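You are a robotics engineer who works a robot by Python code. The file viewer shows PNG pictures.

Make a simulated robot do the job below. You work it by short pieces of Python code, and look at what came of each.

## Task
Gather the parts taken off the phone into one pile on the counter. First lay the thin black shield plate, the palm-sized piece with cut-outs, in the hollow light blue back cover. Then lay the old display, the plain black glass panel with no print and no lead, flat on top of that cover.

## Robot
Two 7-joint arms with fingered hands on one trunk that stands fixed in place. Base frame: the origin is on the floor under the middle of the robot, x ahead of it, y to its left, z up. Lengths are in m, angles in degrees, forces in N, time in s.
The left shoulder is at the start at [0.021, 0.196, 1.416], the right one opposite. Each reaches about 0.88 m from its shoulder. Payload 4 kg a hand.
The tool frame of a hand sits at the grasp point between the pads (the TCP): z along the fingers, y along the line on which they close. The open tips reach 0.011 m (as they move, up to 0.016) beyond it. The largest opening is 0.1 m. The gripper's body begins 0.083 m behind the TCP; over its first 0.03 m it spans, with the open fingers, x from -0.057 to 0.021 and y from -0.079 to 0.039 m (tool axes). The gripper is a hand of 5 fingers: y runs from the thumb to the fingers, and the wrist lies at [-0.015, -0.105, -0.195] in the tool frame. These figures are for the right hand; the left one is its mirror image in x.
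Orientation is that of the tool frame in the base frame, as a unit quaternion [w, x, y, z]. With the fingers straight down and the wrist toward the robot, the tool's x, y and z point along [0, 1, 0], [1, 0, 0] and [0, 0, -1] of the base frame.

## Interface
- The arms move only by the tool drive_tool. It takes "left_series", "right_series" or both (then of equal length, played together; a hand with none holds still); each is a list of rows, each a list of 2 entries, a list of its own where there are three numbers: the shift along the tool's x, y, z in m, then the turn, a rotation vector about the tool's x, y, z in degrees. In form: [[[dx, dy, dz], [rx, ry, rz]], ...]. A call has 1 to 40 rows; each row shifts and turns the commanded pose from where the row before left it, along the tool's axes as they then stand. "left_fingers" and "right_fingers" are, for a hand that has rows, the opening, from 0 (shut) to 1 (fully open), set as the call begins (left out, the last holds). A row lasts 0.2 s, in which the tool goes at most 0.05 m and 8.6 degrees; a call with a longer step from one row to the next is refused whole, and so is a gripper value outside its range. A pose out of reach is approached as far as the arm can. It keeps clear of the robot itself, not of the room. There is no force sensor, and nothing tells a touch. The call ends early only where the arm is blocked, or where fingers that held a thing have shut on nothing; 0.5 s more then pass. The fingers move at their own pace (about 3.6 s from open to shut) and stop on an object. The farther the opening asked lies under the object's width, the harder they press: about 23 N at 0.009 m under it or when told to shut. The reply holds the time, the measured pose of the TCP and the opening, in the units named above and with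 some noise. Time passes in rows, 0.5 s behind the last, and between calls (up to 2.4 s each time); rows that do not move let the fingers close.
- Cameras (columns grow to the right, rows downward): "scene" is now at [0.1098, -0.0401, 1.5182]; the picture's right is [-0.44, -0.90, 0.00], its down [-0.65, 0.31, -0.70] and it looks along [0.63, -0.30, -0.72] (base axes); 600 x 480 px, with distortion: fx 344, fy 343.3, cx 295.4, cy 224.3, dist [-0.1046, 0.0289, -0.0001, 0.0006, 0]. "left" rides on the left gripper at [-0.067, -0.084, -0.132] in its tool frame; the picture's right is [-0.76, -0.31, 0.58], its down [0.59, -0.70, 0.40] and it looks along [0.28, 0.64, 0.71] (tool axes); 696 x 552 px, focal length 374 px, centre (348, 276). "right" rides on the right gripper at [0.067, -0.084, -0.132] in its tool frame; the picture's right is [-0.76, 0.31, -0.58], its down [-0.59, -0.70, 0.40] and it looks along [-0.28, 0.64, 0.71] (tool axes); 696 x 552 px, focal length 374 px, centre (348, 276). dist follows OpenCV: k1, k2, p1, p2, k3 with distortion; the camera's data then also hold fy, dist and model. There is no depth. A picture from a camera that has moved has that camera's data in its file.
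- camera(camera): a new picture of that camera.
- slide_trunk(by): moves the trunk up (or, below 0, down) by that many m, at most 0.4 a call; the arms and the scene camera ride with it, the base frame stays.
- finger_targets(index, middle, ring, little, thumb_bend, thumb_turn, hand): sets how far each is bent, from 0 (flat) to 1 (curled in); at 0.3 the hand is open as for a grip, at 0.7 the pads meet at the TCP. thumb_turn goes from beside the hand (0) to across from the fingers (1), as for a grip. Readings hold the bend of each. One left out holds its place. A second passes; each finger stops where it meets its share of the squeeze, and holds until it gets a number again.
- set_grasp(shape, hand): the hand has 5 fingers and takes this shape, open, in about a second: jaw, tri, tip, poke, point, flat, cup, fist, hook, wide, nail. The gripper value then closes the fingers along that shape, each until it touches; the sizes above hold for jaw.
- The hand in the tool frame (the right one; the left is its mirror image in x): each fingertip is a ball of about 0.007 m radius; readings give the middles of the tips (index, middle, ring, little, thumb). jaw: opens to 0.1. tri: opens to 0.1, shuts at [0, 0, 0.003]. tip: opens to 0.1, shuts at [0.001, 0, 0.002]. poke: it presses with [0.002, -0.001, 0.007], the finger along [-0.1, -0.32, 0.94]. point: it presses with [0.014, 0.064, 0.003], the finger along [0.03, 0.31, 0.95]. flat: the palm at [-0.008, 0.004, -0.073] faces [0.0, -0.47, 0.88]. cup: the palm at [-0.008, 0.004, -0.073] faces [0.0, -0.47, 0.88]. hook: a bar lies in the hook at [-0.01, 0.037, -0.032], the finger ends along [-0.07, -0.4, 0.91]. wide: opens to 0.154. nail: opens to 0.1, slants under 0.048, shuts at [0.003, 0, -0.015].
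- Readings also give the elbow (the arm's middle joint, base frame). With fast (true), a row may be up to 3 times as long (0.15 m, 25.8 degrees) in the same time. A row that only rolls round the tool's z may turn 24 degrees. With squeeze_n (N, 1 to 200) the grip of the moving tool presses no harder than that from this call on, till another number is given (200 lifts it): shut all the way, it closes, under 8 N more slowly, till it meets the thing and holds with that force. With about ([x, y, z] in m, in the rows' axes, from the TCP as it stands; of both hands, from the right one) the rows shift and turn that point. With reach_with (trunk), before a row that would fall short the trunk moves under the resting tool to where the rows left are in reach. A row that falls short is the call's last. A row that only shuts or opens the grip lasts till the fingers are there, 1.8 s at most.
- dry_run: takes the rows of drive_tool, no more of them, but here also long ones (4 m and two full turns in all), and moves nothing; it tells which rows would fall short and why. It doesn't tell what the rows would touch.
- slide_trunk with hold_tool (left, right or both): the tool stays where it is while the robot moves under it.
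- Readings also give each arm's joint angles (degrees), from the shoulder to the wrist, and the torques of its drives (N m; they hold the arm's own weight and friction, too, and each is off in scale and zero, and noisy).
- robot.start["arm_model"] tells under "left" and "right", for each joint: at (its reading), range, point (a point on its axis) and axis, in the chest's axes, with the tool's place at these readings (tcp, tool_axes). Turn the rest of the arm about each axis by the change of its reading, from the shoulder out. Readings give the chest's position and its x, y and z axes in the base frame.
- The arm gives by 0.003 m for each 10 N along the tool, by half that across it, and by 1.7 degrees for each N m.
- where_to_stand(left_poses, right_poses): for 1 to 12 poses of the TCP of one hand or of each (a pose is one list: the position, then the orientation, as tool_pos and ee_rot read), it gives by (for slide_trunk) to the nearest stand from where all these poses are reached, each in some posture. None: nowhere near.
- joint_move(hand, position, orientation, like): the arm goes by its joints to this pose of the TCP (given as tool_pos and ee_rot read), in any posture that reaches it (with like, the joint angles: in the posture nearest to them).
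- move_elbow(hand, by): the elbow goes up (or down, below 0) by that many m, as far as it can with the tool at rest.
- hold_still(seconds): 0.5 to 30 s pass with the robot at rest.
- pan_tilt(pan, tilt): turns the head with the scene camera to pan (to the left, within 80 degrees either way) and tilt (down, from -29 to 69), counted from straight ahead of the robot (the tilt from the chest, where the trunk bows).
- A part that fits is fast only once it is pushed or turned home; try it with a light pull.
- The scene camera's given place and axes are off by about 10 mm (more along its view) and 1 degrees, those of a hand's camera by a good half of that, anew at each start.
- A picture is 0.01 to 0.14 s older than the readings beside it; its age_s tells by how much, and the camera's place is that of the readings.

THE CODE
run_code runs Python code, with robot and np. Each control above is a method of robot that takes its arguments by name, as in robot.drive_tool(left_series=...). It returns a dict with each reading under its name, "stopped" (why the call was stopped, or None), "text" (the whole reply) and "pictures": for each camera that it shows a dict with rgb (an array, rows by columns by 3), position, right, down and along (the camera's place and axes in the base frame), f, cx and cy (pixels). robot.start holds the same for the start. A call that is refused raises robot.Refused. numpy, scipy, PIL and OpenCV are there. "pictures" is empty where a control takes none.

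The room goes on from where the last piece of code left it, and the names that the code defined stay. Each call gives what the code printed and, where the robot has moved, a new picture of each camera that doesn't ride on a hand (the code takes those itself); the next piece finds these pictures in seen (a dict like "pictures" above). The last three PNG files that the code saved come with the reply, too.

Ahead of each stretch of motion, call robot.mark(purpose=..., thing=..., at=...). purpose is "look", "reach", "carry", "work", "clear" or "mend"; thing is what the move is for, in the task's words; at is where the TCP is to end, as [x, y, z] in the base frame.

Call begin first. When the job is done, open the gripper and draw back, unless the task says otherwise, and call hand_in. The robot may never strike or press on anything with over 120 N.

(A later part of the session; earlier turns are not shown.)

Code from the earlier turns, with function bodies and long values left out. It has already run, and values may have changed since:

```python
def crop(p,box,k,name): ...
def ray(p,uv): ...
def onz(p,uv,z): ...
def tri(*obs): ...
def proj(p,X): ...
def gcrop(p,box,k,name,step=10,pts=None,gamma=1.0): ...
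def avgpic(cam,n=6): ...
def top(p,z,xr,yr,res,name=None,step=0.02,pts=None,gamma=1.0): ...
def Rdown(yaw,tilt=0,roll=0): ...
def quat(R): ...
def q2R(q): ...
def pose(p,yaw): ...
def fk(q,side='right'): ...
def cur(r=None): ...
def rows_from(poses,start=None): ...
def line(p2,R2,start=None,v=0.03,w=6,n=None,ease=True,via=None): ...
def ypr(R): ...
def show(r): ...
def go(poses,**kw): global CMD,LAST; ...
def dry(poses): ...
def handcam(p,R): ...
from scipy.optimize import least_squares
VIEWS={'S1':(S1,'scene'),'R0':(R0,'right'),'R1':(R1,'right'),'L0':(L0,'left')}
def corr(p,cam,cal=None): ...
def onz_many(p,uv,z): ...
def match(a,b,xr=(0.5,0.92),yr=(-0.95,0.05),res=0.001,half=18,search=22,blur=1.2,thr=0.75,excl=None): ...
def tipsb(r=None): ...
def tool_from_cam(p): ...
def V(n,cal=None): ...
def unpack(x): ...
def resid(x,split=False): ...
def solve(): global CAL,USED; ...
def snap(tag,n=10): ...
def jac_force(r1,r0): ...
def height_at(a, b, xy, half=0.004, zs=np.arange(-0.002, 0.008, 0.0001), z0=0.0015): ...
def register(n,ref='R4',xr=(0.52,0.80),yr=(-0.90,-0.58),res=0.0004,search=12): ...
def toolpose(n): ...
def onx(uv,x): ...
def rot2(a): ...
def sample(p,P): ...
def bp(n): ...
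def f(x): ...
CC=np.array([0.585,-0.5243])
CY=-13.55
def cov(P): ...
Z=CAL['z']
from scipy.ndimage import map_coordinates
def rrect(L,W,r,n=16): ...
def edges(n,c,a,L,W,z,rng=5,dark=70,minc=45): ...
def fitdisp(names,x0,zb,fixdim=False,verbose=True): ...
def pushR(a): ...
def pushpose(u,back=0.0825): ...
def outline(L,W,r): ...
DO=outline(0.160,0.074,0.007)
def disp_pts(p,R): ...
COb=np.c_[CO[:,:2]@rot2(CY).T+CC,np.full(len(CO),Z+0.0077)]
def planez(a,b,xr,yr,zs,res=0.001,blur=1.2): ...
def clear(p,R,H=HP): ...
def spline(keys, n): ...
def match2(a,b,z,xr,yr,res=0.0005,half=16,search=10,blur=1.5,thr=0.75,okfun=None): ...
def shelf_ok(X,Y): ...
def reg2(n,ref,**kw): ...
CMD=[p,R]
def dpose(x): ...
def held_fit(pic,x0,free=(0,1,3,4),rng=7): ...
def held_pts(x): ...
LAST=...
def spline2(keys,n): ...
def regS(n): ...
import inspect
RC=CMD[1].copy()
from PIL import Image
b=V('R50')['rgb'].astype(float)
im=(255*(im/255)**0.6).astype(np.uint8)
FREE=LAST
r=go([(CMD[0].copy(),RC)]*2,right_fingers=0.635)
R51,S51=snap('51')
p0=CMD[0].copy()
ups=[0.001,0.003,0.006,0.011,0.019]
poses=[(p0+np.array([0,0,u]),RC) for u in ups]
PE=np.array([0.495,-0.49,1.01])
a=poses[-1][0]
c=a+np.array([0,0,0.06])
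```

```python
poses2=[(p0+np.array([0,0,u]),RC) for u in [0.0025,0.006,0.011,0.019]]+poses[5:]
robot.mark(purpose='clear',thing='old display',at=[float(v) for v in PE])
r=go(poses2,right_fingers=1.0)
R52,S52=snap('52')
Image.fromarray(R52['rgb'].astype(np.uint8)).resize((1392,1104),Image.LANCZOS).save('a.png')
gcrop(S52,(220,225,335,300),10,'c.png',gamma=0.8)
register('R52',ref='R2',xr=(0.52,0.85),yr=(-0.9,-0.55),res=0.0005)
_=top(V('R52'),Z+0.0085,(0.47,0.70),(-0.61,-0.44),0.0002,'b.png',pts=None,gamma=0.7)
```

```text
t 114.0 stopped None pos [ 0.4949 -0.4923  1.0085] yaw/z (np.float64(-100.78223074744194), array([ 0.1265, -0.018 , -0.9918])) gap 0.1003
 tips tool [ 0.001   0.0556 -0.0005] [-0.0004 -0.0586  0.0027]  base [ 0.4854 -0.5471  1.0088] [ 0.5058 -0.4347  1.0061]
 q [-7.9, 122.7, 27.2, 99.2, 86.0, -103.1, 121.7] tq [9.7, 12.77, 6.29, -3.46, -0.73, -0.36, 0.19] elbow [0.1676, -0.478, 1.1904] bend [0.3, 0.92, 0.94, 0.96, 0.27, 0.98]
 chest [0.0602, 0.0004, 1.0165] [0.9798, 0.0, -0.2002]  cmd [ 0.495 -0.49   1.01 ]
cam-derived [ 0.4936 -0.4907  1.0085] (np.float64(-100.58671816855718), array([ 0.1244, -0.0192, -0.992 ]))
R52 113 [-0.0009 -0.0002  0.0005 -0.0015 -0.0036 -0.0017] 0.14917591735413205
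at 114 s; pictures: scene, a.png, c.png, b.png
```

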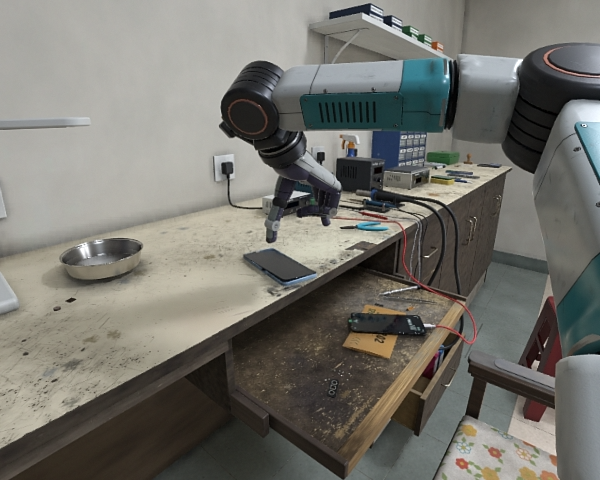

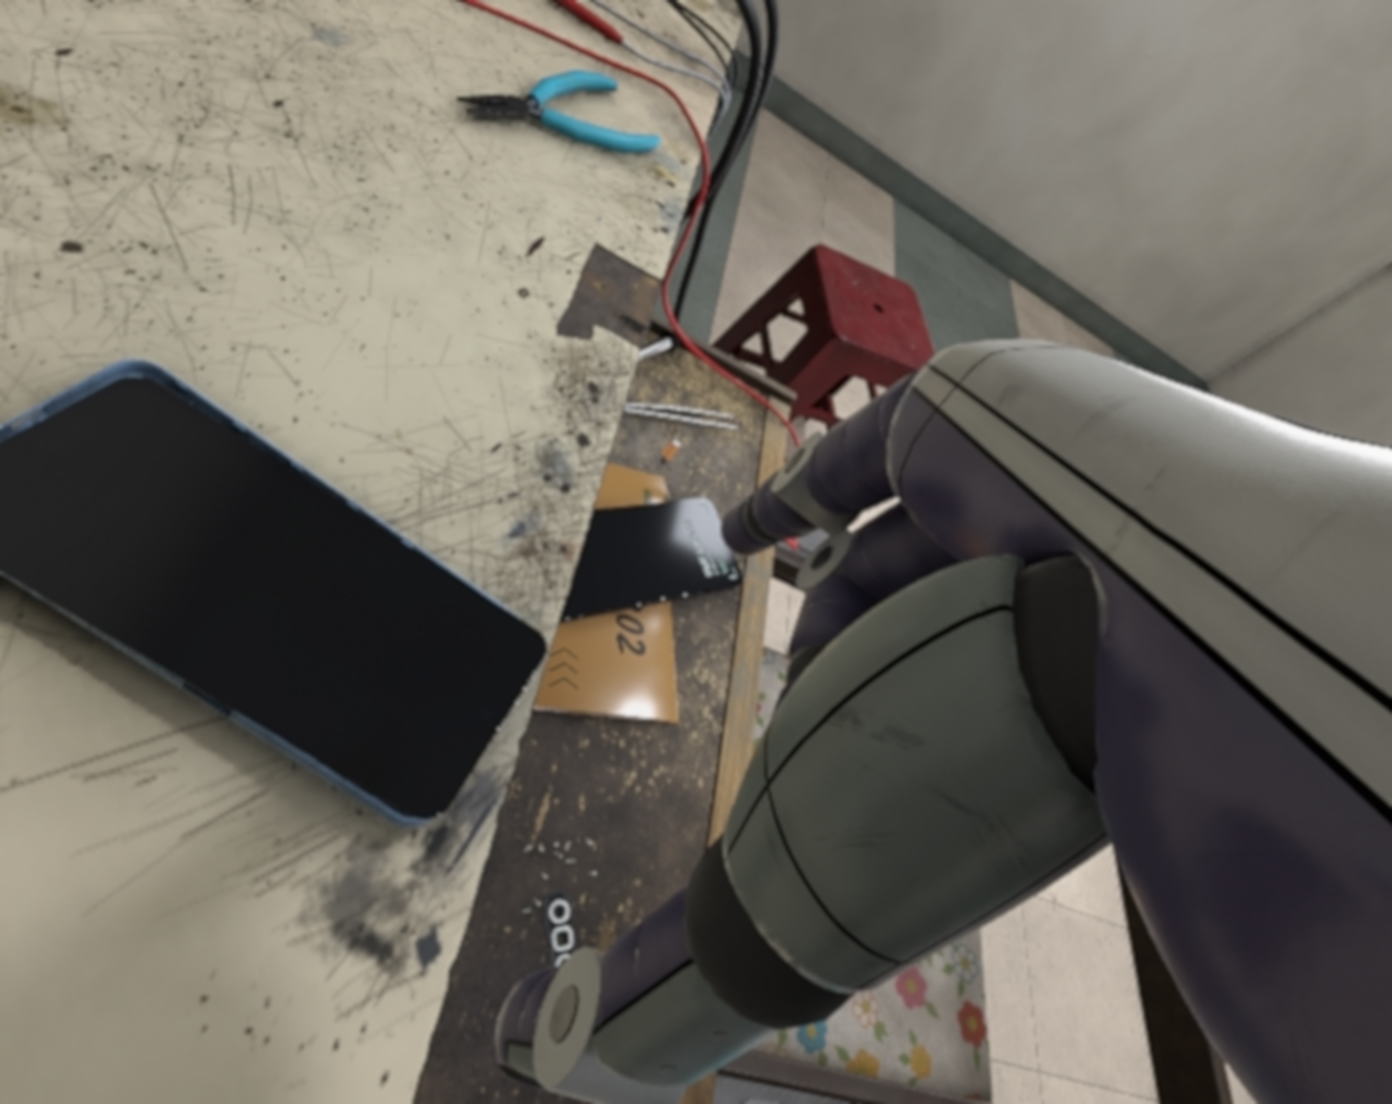

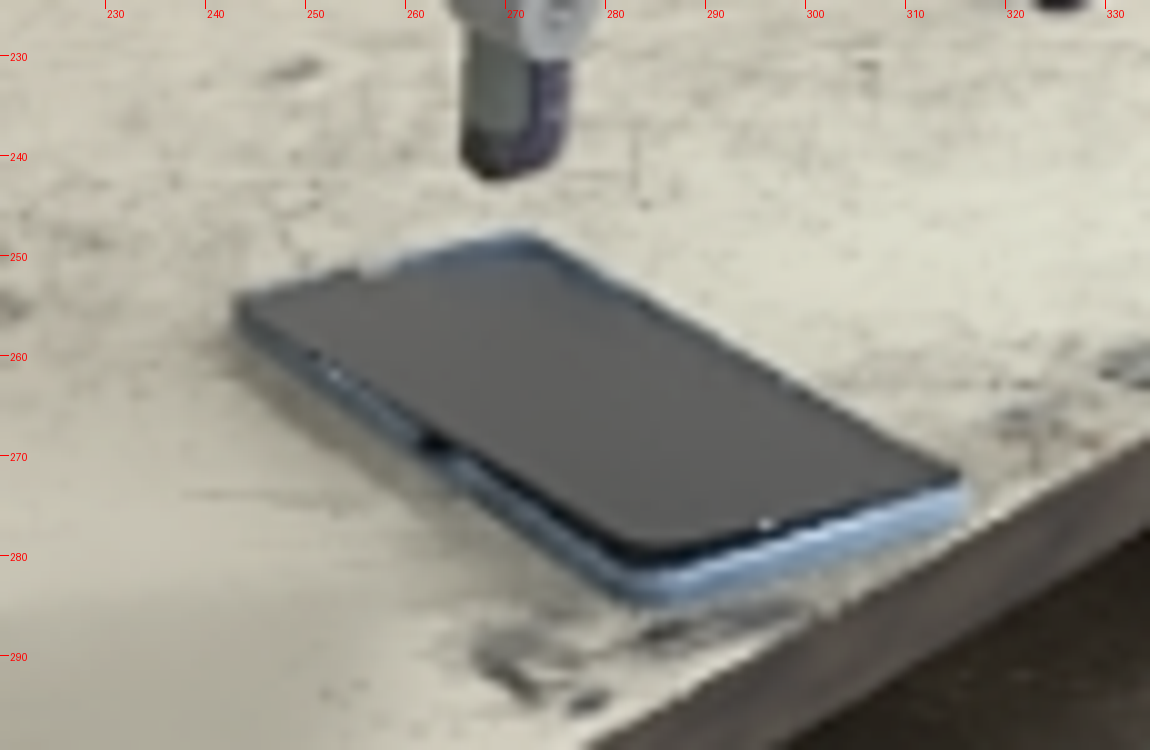

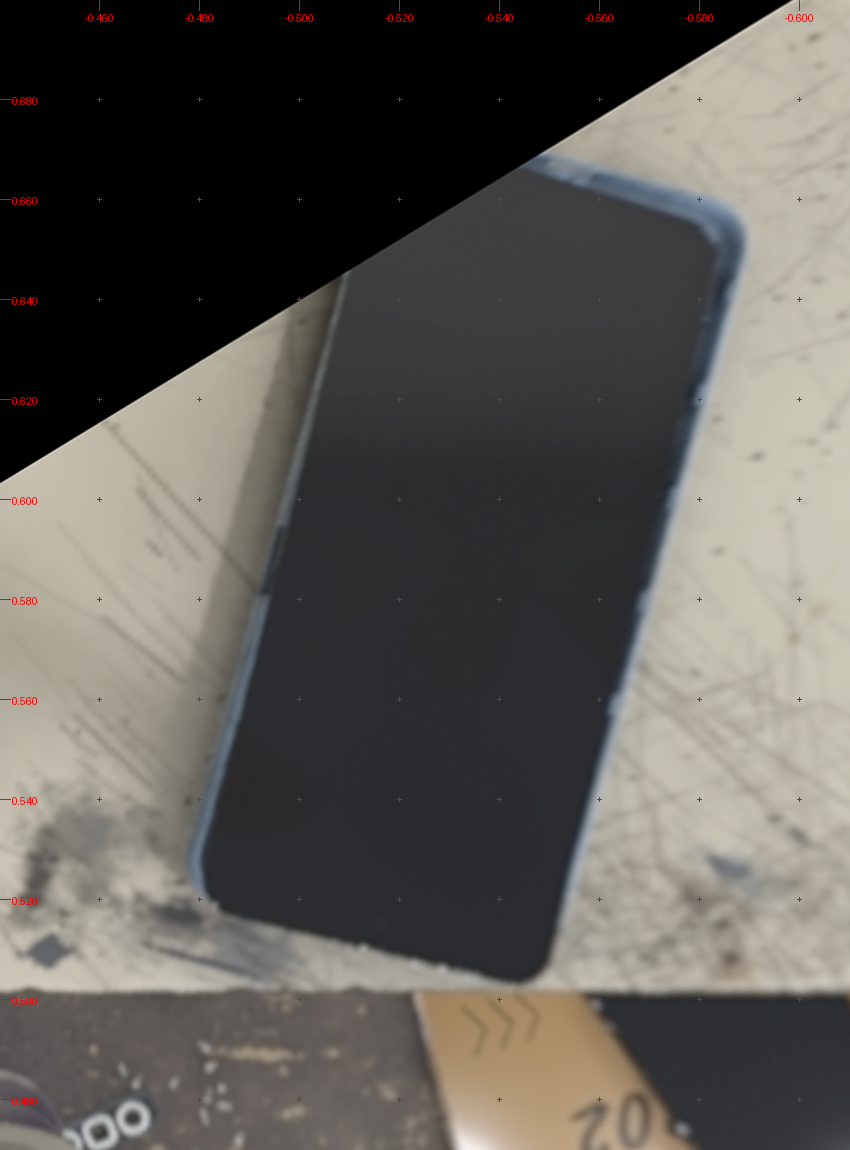

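```python
R53,S53=snap('53',n=30)
register('R53',ref='R2',xr=(0.52,0.85),yr=(-0.9,-0.6),res=0.0005)
try: regS('S53'); regS('S51')
except Exception as e: print(e)
register('R51',ref='R2',xr=(0.52,0.85),yr=(-0.9,-0.6),res=0.0005)
gcrop(R53,(0,170,290,425),5,'a.png',gamma=0.55)
gcrop(S53,(232,240,326,294),15,'b.png',gamma=0.7)
gcrop(S51,(232,240,326,294),15,'c.png',gamma=0.7)
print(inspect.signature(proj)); print(DO.shape, COb.shape, DO[:3], COb[:3])
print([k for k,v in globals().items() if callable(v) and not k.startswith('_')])
```

```text
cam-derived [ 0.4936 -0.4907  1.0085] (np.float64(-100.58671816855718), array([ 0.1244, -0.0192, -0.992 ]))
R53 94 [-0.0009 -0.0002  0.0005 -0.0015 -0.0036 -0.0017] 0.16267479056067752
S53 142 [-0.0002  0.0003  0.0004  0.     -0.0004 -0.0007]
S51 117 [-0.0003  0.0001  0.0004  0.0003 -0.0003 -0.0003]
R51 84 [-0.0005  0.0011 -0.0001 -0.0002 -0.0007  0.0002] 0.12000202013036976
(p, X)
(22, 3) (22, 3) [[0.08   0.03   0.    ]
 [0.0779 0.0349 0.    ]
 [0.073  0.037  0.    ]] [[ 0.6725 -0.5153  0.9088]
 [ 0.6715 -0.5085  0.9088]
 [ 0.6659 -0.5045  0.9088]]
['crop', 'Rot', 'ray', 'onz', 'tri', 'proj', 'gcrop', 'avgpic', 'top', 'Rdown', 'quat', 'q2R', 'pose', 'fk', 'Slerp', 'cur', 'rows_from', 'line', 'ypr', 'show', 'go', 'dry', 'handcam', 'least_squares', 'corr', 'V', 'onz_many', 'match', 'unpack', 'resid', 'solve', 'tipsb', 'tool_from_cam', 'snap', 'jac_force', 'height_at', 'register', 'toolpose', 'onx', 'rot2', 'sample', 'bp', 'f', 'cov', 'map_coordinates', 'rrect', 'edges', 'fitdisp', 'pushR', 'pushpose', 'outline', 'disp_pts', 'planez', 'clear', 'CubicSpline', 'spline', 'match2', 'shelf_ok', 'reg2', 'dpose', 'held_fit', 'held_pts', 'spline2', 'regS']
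at 114 s; pictures: a.png, b.png, c.png
```

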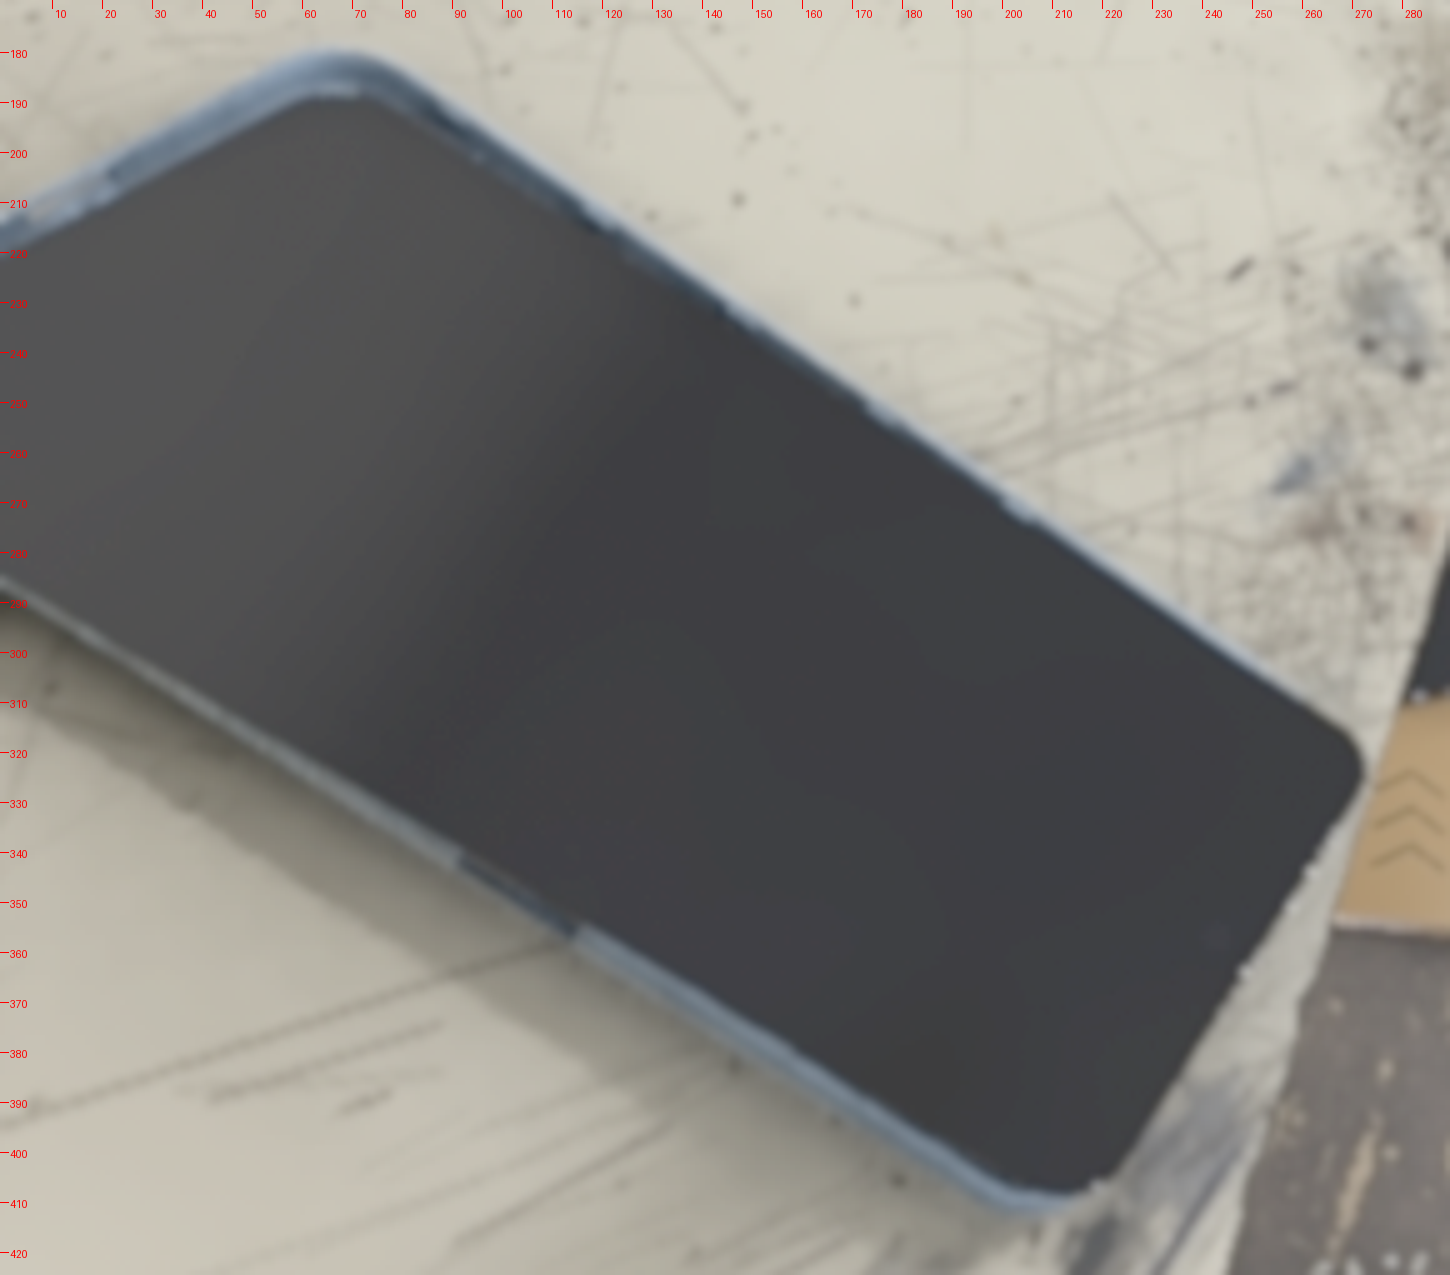

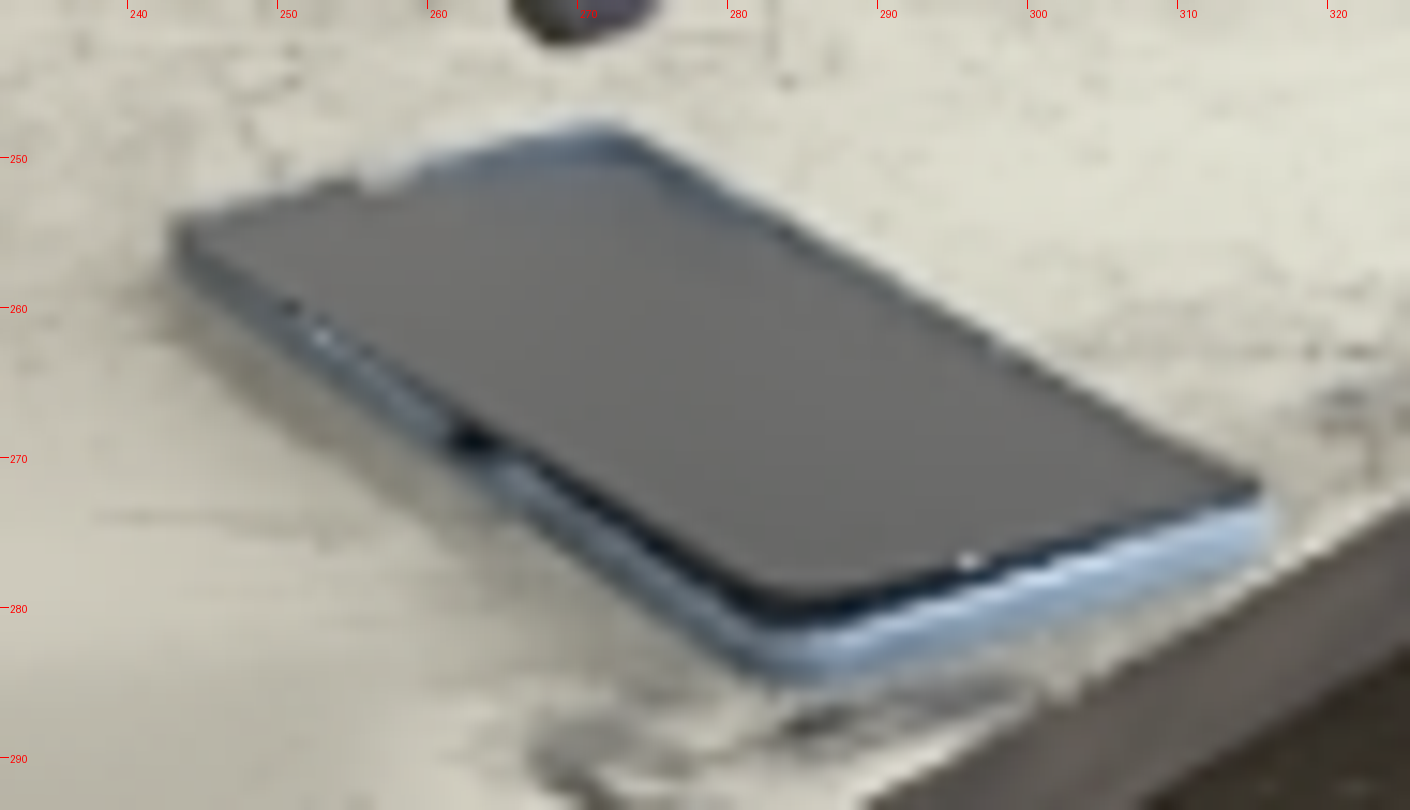

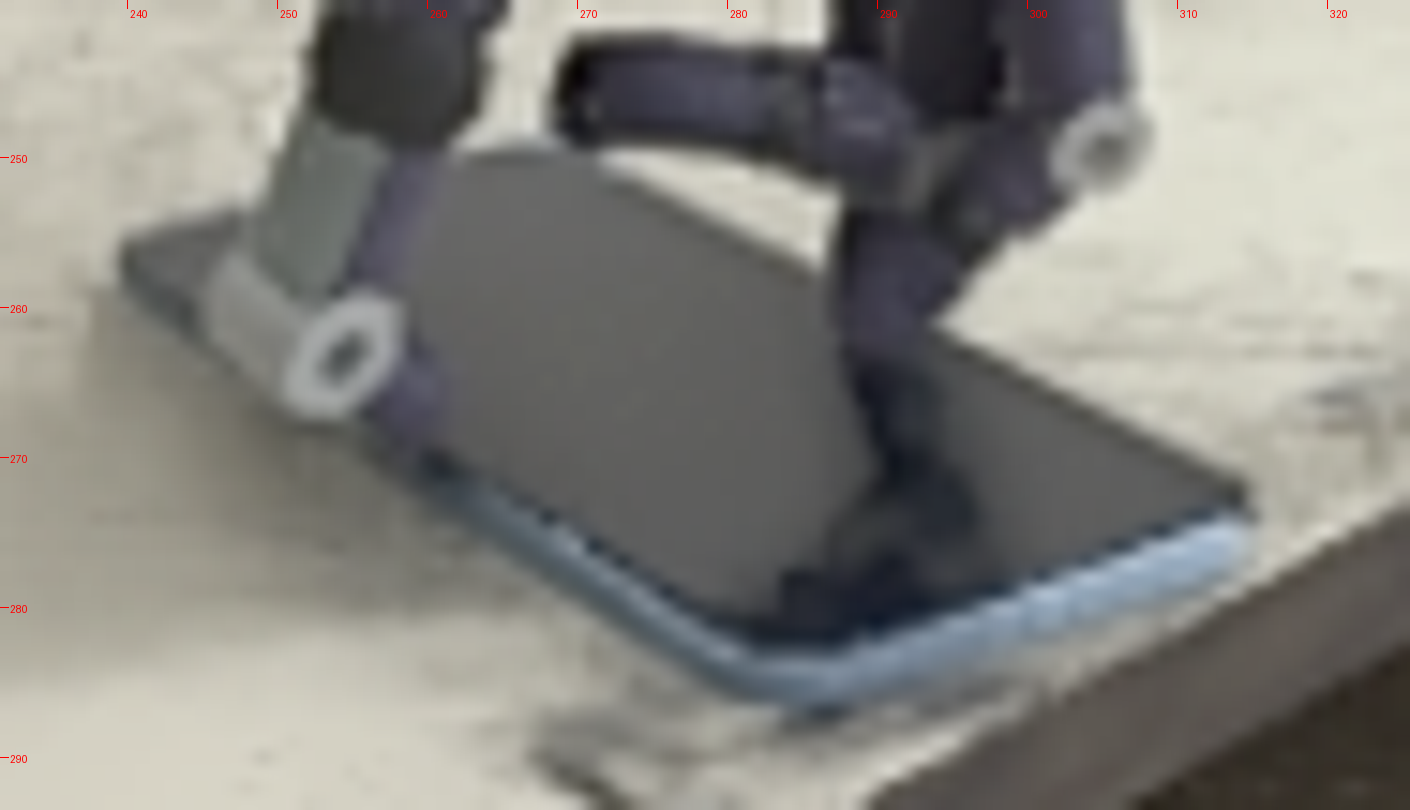

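```python
from scipy.spatial.transform import Rotation as SR
def rr(L,W,r,n=8,step=0.004):
    pts=[];nrm=[];side=[]
    for k,(cx,cy,a0) in enumerate([(L/2-r,W/2-r,0),(-L/2+r,W/2-r,90),(-L/2+r,-W/2+r,180),(L/2-r,-W/2+r,270)]):
        for a in np.radians(np.linspace(a0,a0+90,n)):
            pts.append([cx+r*np.cos(a),cy+r*np.sin(a),0]); nrm.append([np.cos(a),np.sin(a),0]); side.append('c%d'%k)
        p=np.array(pts[-1]); nn=nrm[-1]; d=np.array([-nn[1],nn[0],0]); ln=(L if k%2==0 else W)-2*r
        for u in np.arange(step,ln-step/2,step):
            pts.append(list(p+d*u)); nrm.append(nn); side.append(['left','near','right','far'][k])
    return np.array(pts),np.array(nrm),np.array(side)
DP,DN,DS=rr(0.16,0.0737,0.007)
def P6(x,pts):
    R=SR.from_euler('ZYX',x[3:6],degrees=True).as_matrix()
    return pts@R.T+np.array([x[0],x[1],Z+x[2]])
# hand-picked points on the top face outline
obsR={'far':[(2,220.5),(20,211),(40,200),(55,191.5)],'right':[(80,191.5),(100,203.5),(140,231.5),(175,253),(203,272.5),(230,291),(250,304.5)],
      'near':[(268,333),(255,354),(240,378),(228,398)],'left':[(2,285),(40,308.5),(85,336.5),(120,355.5),(160,380),(190,399.5)]}
obsS={'near':[(288,278.5),(301,275.2),(308,273.4),(313,272)],'left':[(267,269.4),(273,273.2),(279,277),(251,259.4)],'right':[(277,253.5),(282,255.9),(310,269.5)],'far':[(262,252.6),(268,251.3)]}
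def dist_poly(uv,poly):
    a=poly; b=np.roll(poly,-1,0); d=b-a
    t=np.clip(((uv-a)*d).sum(1)/np.maximum((d*d).sum(1),1e-12),0,1)
    q=a+d*t[:,None]; e=uv-q; k=np.argmin((e*e).sum(1))
    return np.linalg.norm(e[k])*np.sign(d[k,0]*e[k,1]-d[k,1]*e[k,0])
def res(x):
    out=[]
    for nm,obs in (('R53',obsR),('S53',obsS)):
        poly=np.array(proj(V(nm),P6(x,DP)))
        for k,v in obs.items():
            for uv in v: out.append(dist_poly(np.array(uv,float),poly))
    return np.array(out)
s=least_squares(res,[0.587,-0.532,0.0092,-13,0,0],x_scale=[1e-3,1e-3,1e-3,1,1,1],loss='soft_l1',f_scale=0.4)
XD=s.x; print(XD, np.round(res(XD),2))
C4=np.array([[0.08,0.037,0],[-0.08,0.037,0],[-0.08,-0.037,0],[0.08,-0.037,0]])
print('top heights FL,NL,NR,FR',P6(XD,C4)[:,2]-Z)
gcrop(R53,(0,170,290,425),5,'a.png',gamma=0.55,pts=proj(V('R53'),P6(XD,DP)))
gcrop(S53,(232,240,326,294),15,'b.png',gamma=0.7,pts=proj(V('S53'),P6(XD,DP)))
```

```text
[  0.5881  -0.5326   0.0088 -14.7504   2.1741   4.323 ] [-0.2  -0.2   0.2   0.72  0.24  1.19 -0.25  0.99  0.06 -0.58 -0.89 -0.81
 -0.19  0.4   1.31 -0.08  0.28  0.85 -1.08 -0.91  0.18  0.04 -0.44 -0.71
 -1.01 -0.09  0.11  0.31 -0.48 -1.11 -1.04 -0.86 -1.43 -1.06]
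top heights FL,NL,NR,FR [0.0086 0.0147 0.0091 0.003 ]
at 114 s; pictures: a.png, b.png
```

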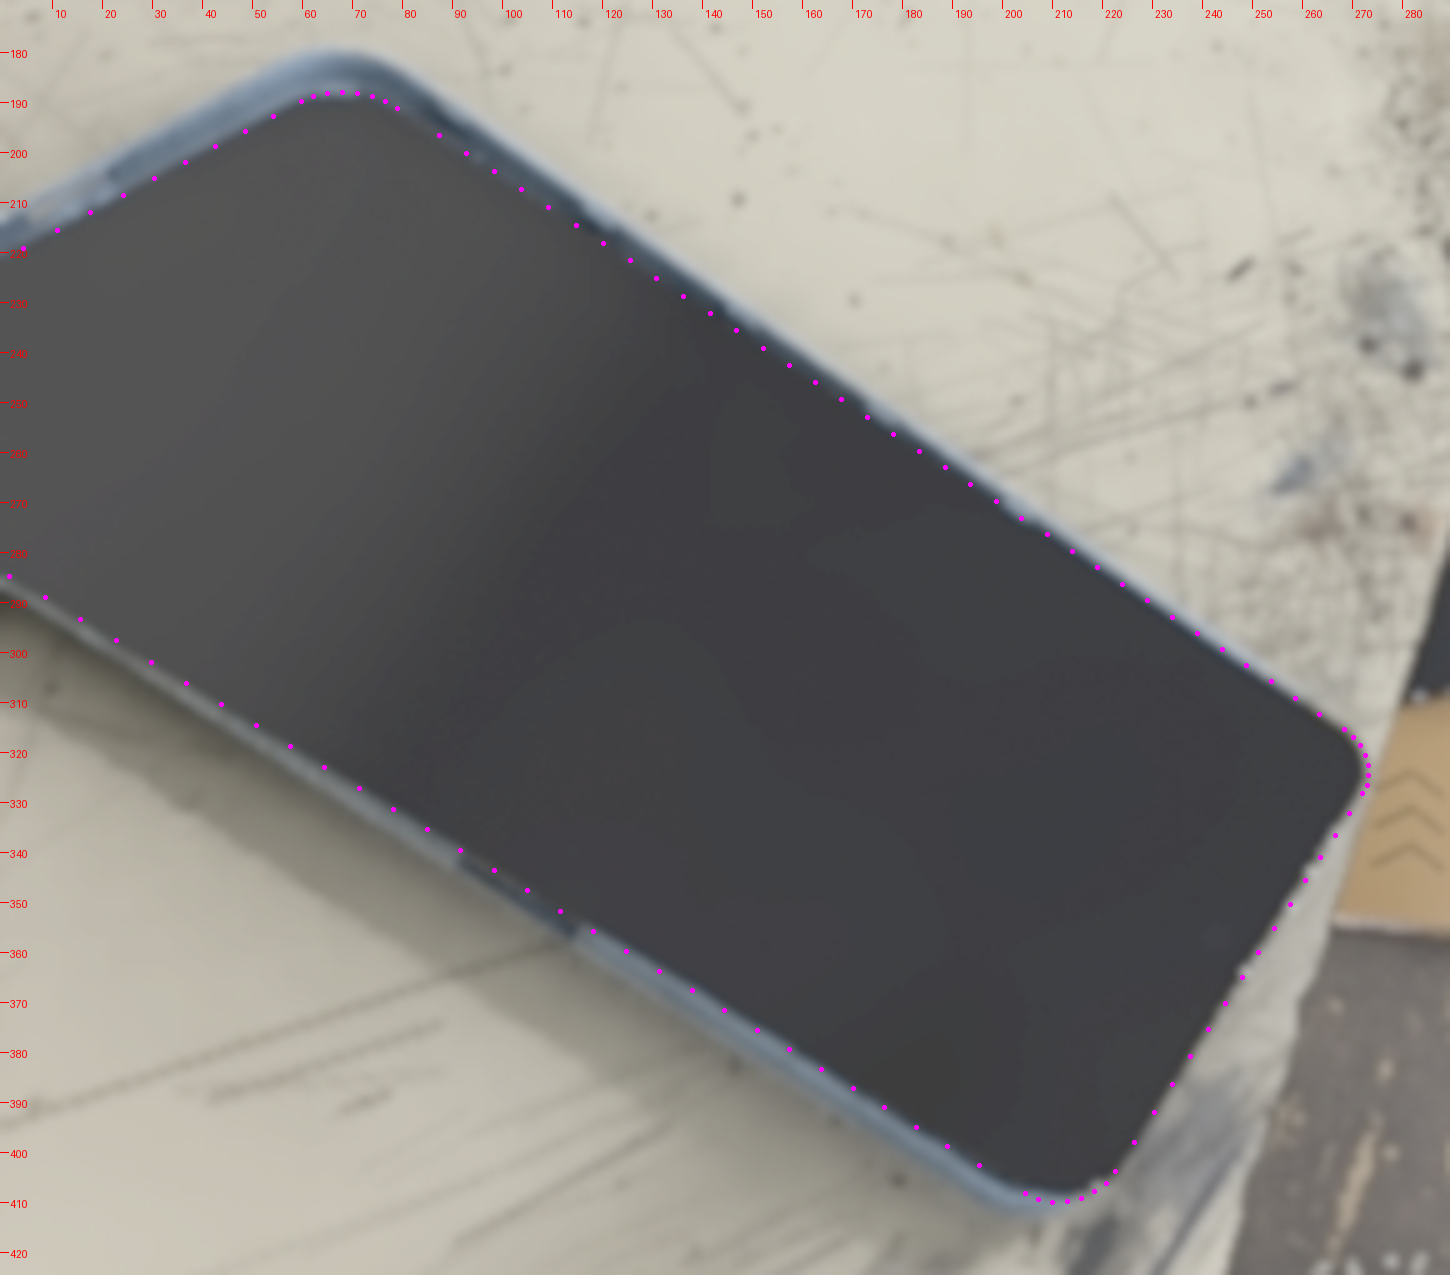

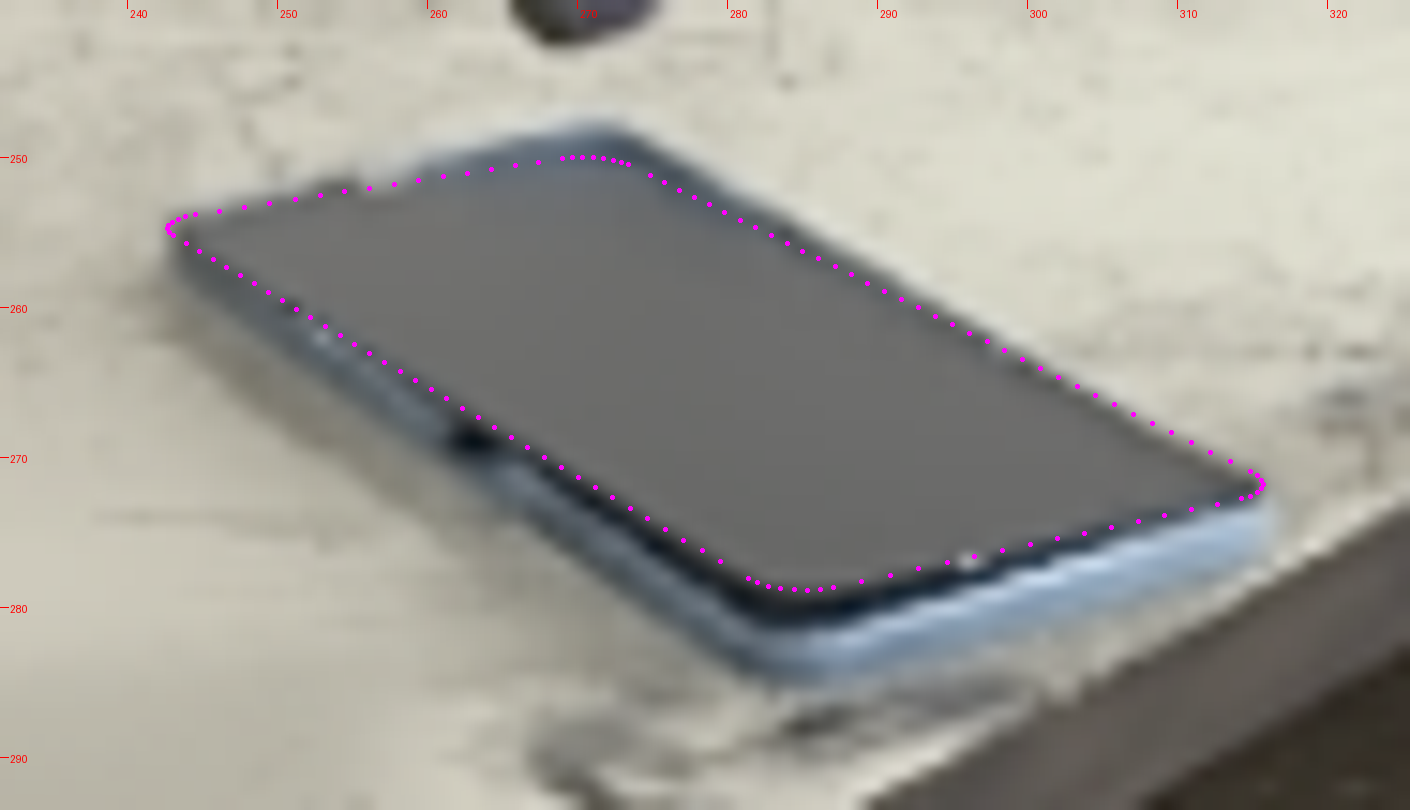

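```python
for k in VIEWS:
    if k.startswith('R'):
        v=V(k); uv=np.array(proj(v,COb))
        ok=((uv[:,0]>0)&(uv[:,0]<696)&(uv[:,1]>0)&(uv[:,1]<552)).mean()
        if ok>0.6: print(k,np.round(v['position'],3),round(ok,2),np.round(uv.min(0)),np.round(uv.max(0)))
```

```text
R0 [ 0.249 -0.371  1.211] 1.0 [331. 209.] [421. 317.]
R15 [ 0.544 -0.436  1.038] 0.68 [133. 242.] [447. 753.]
R16 [ 0.544 -0.437  1.03 ] 0.68 [131. 234.] [457. 773.]
R17 [ 0.544 -0.438  1.024] 0.68 [131. 226.] [465. 786.]
R18 [ 0.543 -0.43   1.062] 0.68 [140. 265.] [423. 712.]
R19 [ 0.653 -0.297  1.055] 1.0 [344. 143.] [513. 364.]
R20 [ 0.65  -0.299  1.038] 1.0 [356. 126.] [531. 357.]
R21 [ 0.65  -0.298  1.038] 1.0 [360. 125.] [534. 355.]
R22 [ 0.652 -0.299  1.051] 1.0 [345. 140.] [516. 364.]
R23 [ 0.652 -0.299  1.051] 1.0 [345. 140.] [516. 364.]
R24 [ 0.652 -0.301  1.036] 1.0 [358. 128.] [534. 362.]
R25 [ 0.652 -0.301  1.033] 1.0 [361. 125.] [538. 360.]
R26 [ 0.653 -0.301  1.029] 1.0 [366. 122.] [544. 359.]
R27 [ 0.653 -0.301  1.029] 1.0 [366. 122.] [544. 359.]
R28 [ 0.66  -0.303  1.044] 1.0 [362. 149.] [533. 381.]
R29 [ 0.631 -0.306  1.041] 1.0 [308.  98.] [498. 328.]
R30 [ 0.685 -0.287  1.055] 0.73 [494. 250.] [735. 517.]
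R31 [ 0.633 -0.307  1.049] 1.0 [392. 185.] [630. 411.]
R32 [ 0.607 -0.319  1.064] 1.0 [320. 173.] [551. 383.]
R33 [ 0.53  -0.332  1.045] 0.73 [105. -43.] [379. 223.]
R34 [ 0.531 -0.332  1.032] 0.64 [109. -70.] [393. 211.]
R35 [ 0.533 -0.332  1.047] 0.73 [108. -35.] [379. 228.]
R36 [ 0.533 -0.332  1.047] 0.73 [109. -35.] [379. 228.]
R49 [ 0.643 -0.457  1.056] 1.0 [ 97. 208.] [473. 533.]
R50 [ 0.643 -0.457  1.046] 1.0 [ 98. 197.] [488. 537.]
R51 [ 0.644 -0.457  1.046] 1.0 [ 98. 198.] [487. 537.]
R52 [ 0.551 -0.425  1.143] 0.82 [-61. 192.] [277. 430.]
R53 [ 0.551 -0.425  1.143] 0.82 [-61. 192.] [277. 430.]
at 114 s; pictures: none, as the robot has not moved
```

```python
def covview(name,c,ang,z,sr=(-0.095,0.095),tr=(-0.05,0.05),res=0.000135,gamma=0.6,pts=None,grid=True):
    s=np.arange(sr[0],sr[1],res); t=np.arange(tr[1],tr[0],-res)
    S_,T_=np.meshgrid(s,t); xy=np.stack([S_,T_],-1)@rot2(ang).T+np.array(c)
    X=np.concatenate([xy,np.full(S_.shape+(1,),z)],-1).reshape(-1,3)
    v=V(name); uv=np.array(proj(v,X))
    im=np.stack([map_coordinates(v['rgb'][...,k].astype(float),[uv[:,1],uv[:,0]],order=3) for k in range(3)],-1).reshape(S_.shape+(3,))
    im=(255*(np.clip(im,0,255)/255)**gamma).astype(np.uint8)
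    from PIL import ImageDraw
    I=Image.fromarray(im); d=ImageDraw.Draw(I)
    if grid:
        for a in np.arange(-0.1,0.101,0.01):
            d.text(((a-sr[0])/res-6,0),'%d'%round(a*1000),fill=(255,0,0))
            for b in np.arange(-0.05,0.051,0.01):
                x,y=(a-sr[0])/res,(tr[1]-b)/res; d.line([x-2,y,x+2,y],fill=(0,200,0)); d.line([x,y-2,x,y+2],fill=(0,200,0))
        for b in np.arange(-0.05,0.051,0.01): d.text((0,(tr[1]-b)/res-5),'%d'%round(b*1000),fill=(255,0,0))
    if pts is not None:
        for p in pts:
            x,y=(p[0]-sr[0])/res,(tr[1]-p[1])/res; d.ellipse([x-1.5,y-1.5,x+1.5,y+1.5],fill=(255,0,255))
    return I
CC0=np.array(CC[:2])+rot2(CY)@np.array([0.0023,-0.0003])
covview('R32',CC0,CY,Z+0.0077).save('a.png')
covview('R51',CC0,CY,Z+0.0077).save('b.png')
covview('R53',XD[:2],XD[3],Z+0.0077).save('c.png')
```

```text
at 114 s; pictures: a.png, b.png, c.png
```

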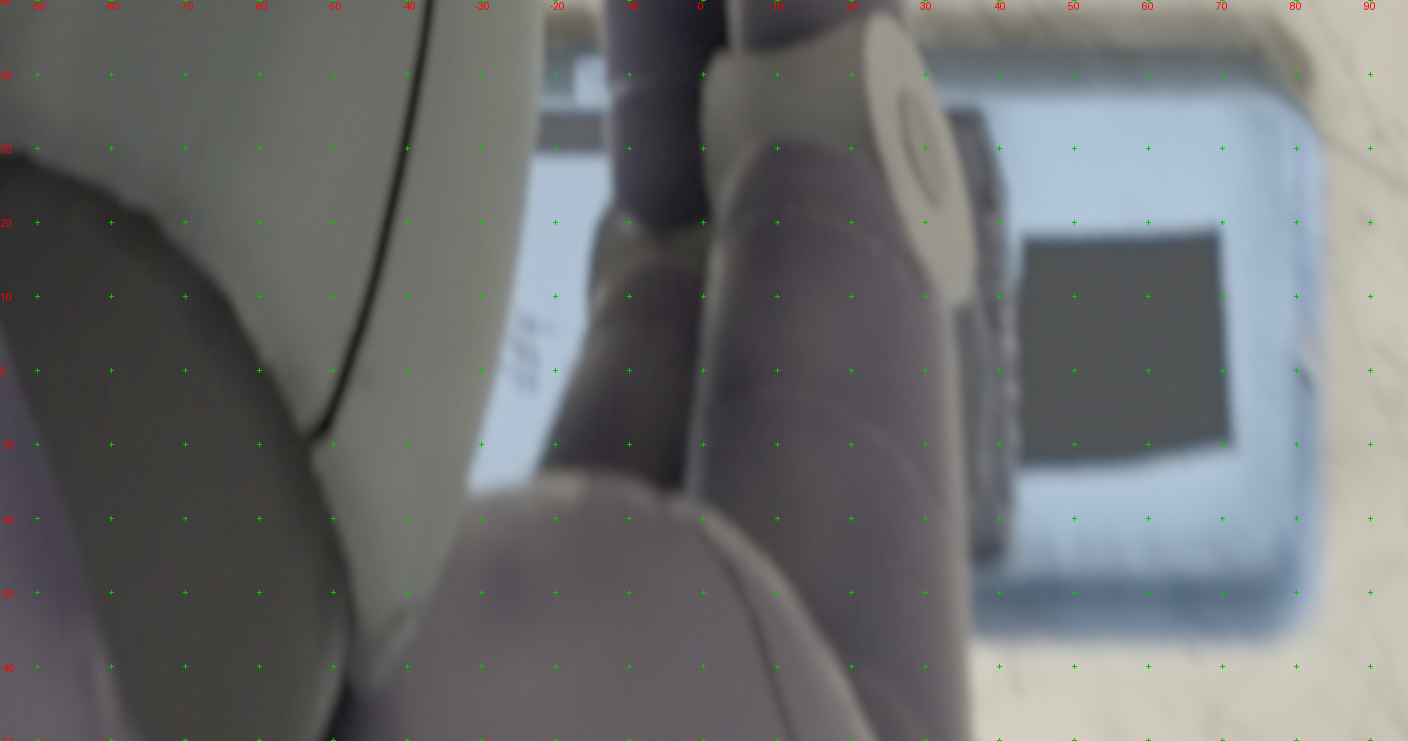

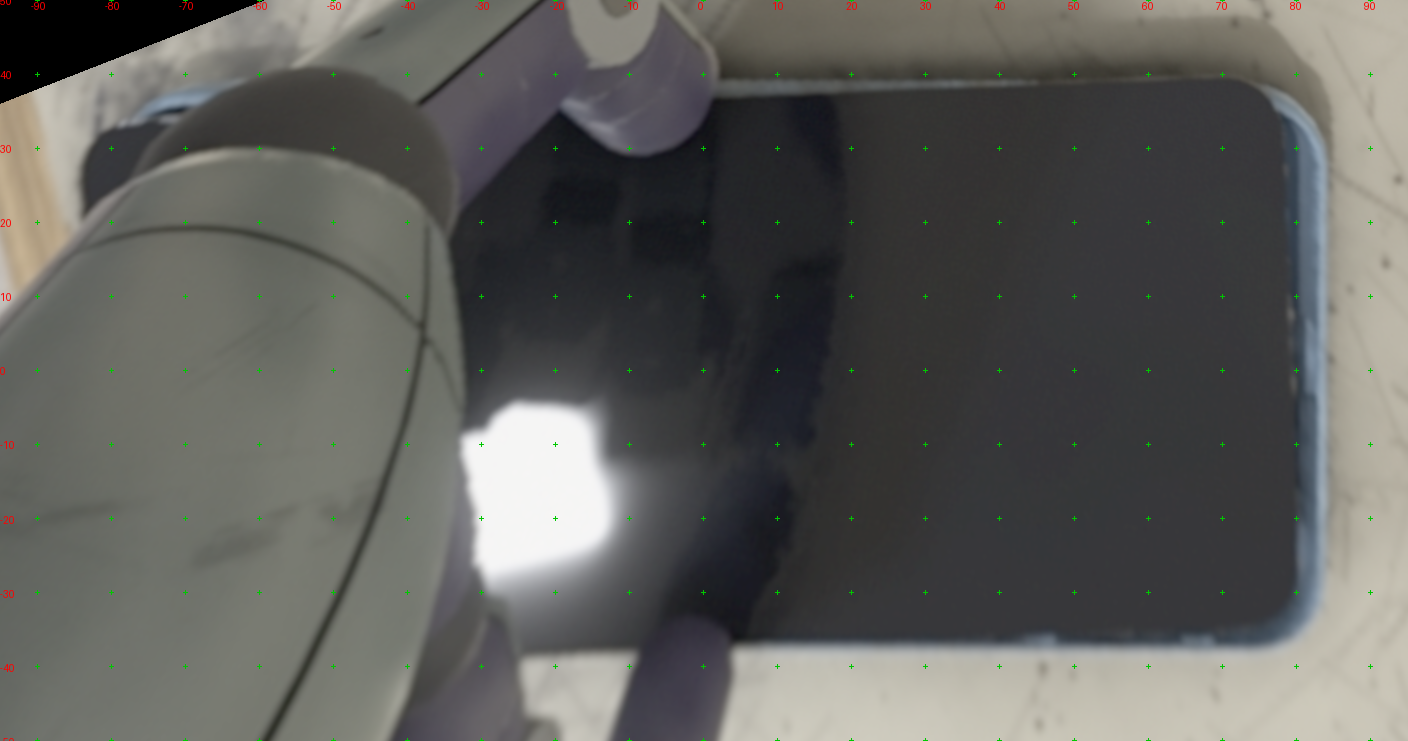

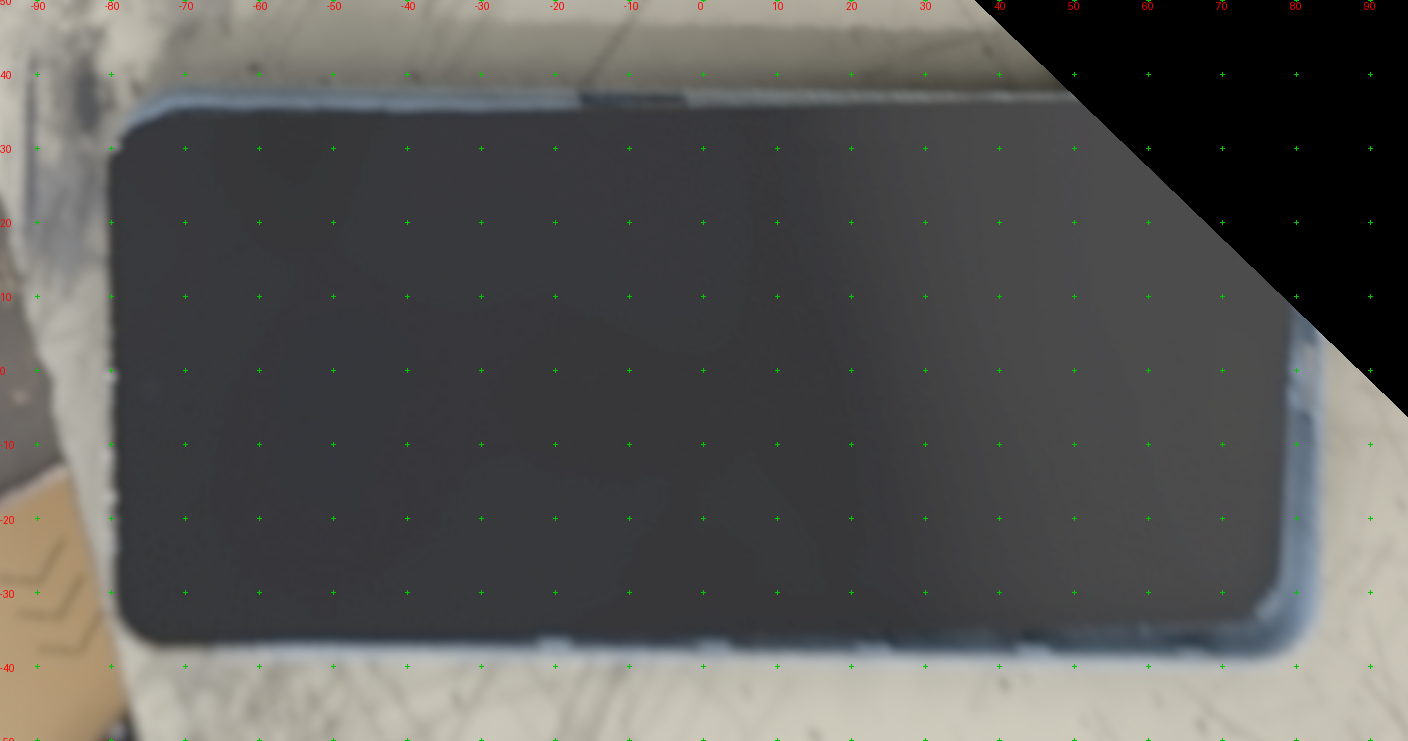

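```python
from PIL import ImageDraw
names=['R26','R27','R28','R29','R30','R31','R32','R33','R34']
W=Image.new('RGB',(3*522,3*414))
for i,n in enumerate(names):
    I=Image.fromarray((255*(np.clip(V(n)['rgb'],0,255)/255)**0.7).astype(np.uint8)).resize((522,414),Image.LANCZOS); ImageDraw.Draw(I).text((5,5),n,fill=(255,0,0))
    W.paste(I,((i%3)*522,(i//3)*414))
    tp=toolpose(n); print(n,tp[0],ypr(tp[1]))
W.save('a.png')
W=Image.new('RGB',(3*520,3*400))
for i,n in enumerate(names):
    n='S'+n[1:]
    I=Image.fromarray((255*(np.clip(V(n)['rgb'],0,255)/255)**0.7).astype(np.uint8)).crop((165,225,295,325)).resize((520,400),Image.LANCZOS); ImageDraw.Draw(I).text((5,5),n,fill=(255,0,0))
    W.paste(I,((i%3)*520,(i//3)*400))
W.save('b.png')
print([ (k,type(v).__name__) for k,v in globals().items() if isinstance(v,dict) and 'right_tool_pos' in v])
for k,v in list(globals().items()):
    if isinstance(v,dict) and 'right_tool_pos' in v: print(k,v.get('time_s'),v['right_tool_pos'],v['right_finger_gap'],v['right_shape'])
```

```text
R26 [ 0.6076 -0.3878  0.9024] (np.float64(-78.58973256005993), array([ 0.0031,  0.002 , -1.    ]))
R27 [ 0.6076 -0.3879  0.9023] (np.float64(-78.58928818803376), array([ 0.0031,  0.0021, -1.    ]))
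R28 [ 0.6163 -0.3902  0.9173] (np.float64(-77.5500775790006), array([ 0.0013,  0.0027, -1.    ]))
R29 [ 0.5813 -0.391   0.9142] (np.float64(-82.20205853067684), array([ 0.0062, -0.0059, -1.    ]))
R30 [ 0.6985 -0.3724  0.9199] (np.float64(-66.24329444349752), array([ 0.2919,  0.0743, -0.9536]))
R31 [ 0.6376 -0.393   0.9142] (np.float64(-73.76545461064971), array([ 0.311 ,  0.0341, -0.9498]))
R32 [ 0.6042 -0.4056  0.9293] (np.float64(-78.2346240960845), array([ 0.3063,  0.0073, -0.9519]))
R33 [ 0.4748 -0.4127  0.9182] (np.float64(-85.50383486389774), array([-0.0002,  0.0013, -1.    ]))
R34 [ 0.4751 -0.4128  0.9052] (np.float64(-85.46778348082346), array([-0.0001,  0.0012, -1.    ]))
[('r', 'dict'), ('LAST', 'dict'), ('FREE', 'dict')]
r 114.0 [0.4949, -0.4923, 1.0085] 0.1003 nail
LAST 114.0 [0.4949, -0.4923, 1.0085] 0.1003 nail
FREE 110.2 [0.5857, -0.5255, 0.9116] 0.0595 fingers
at 114 s; pictures: a.png, b.png
```

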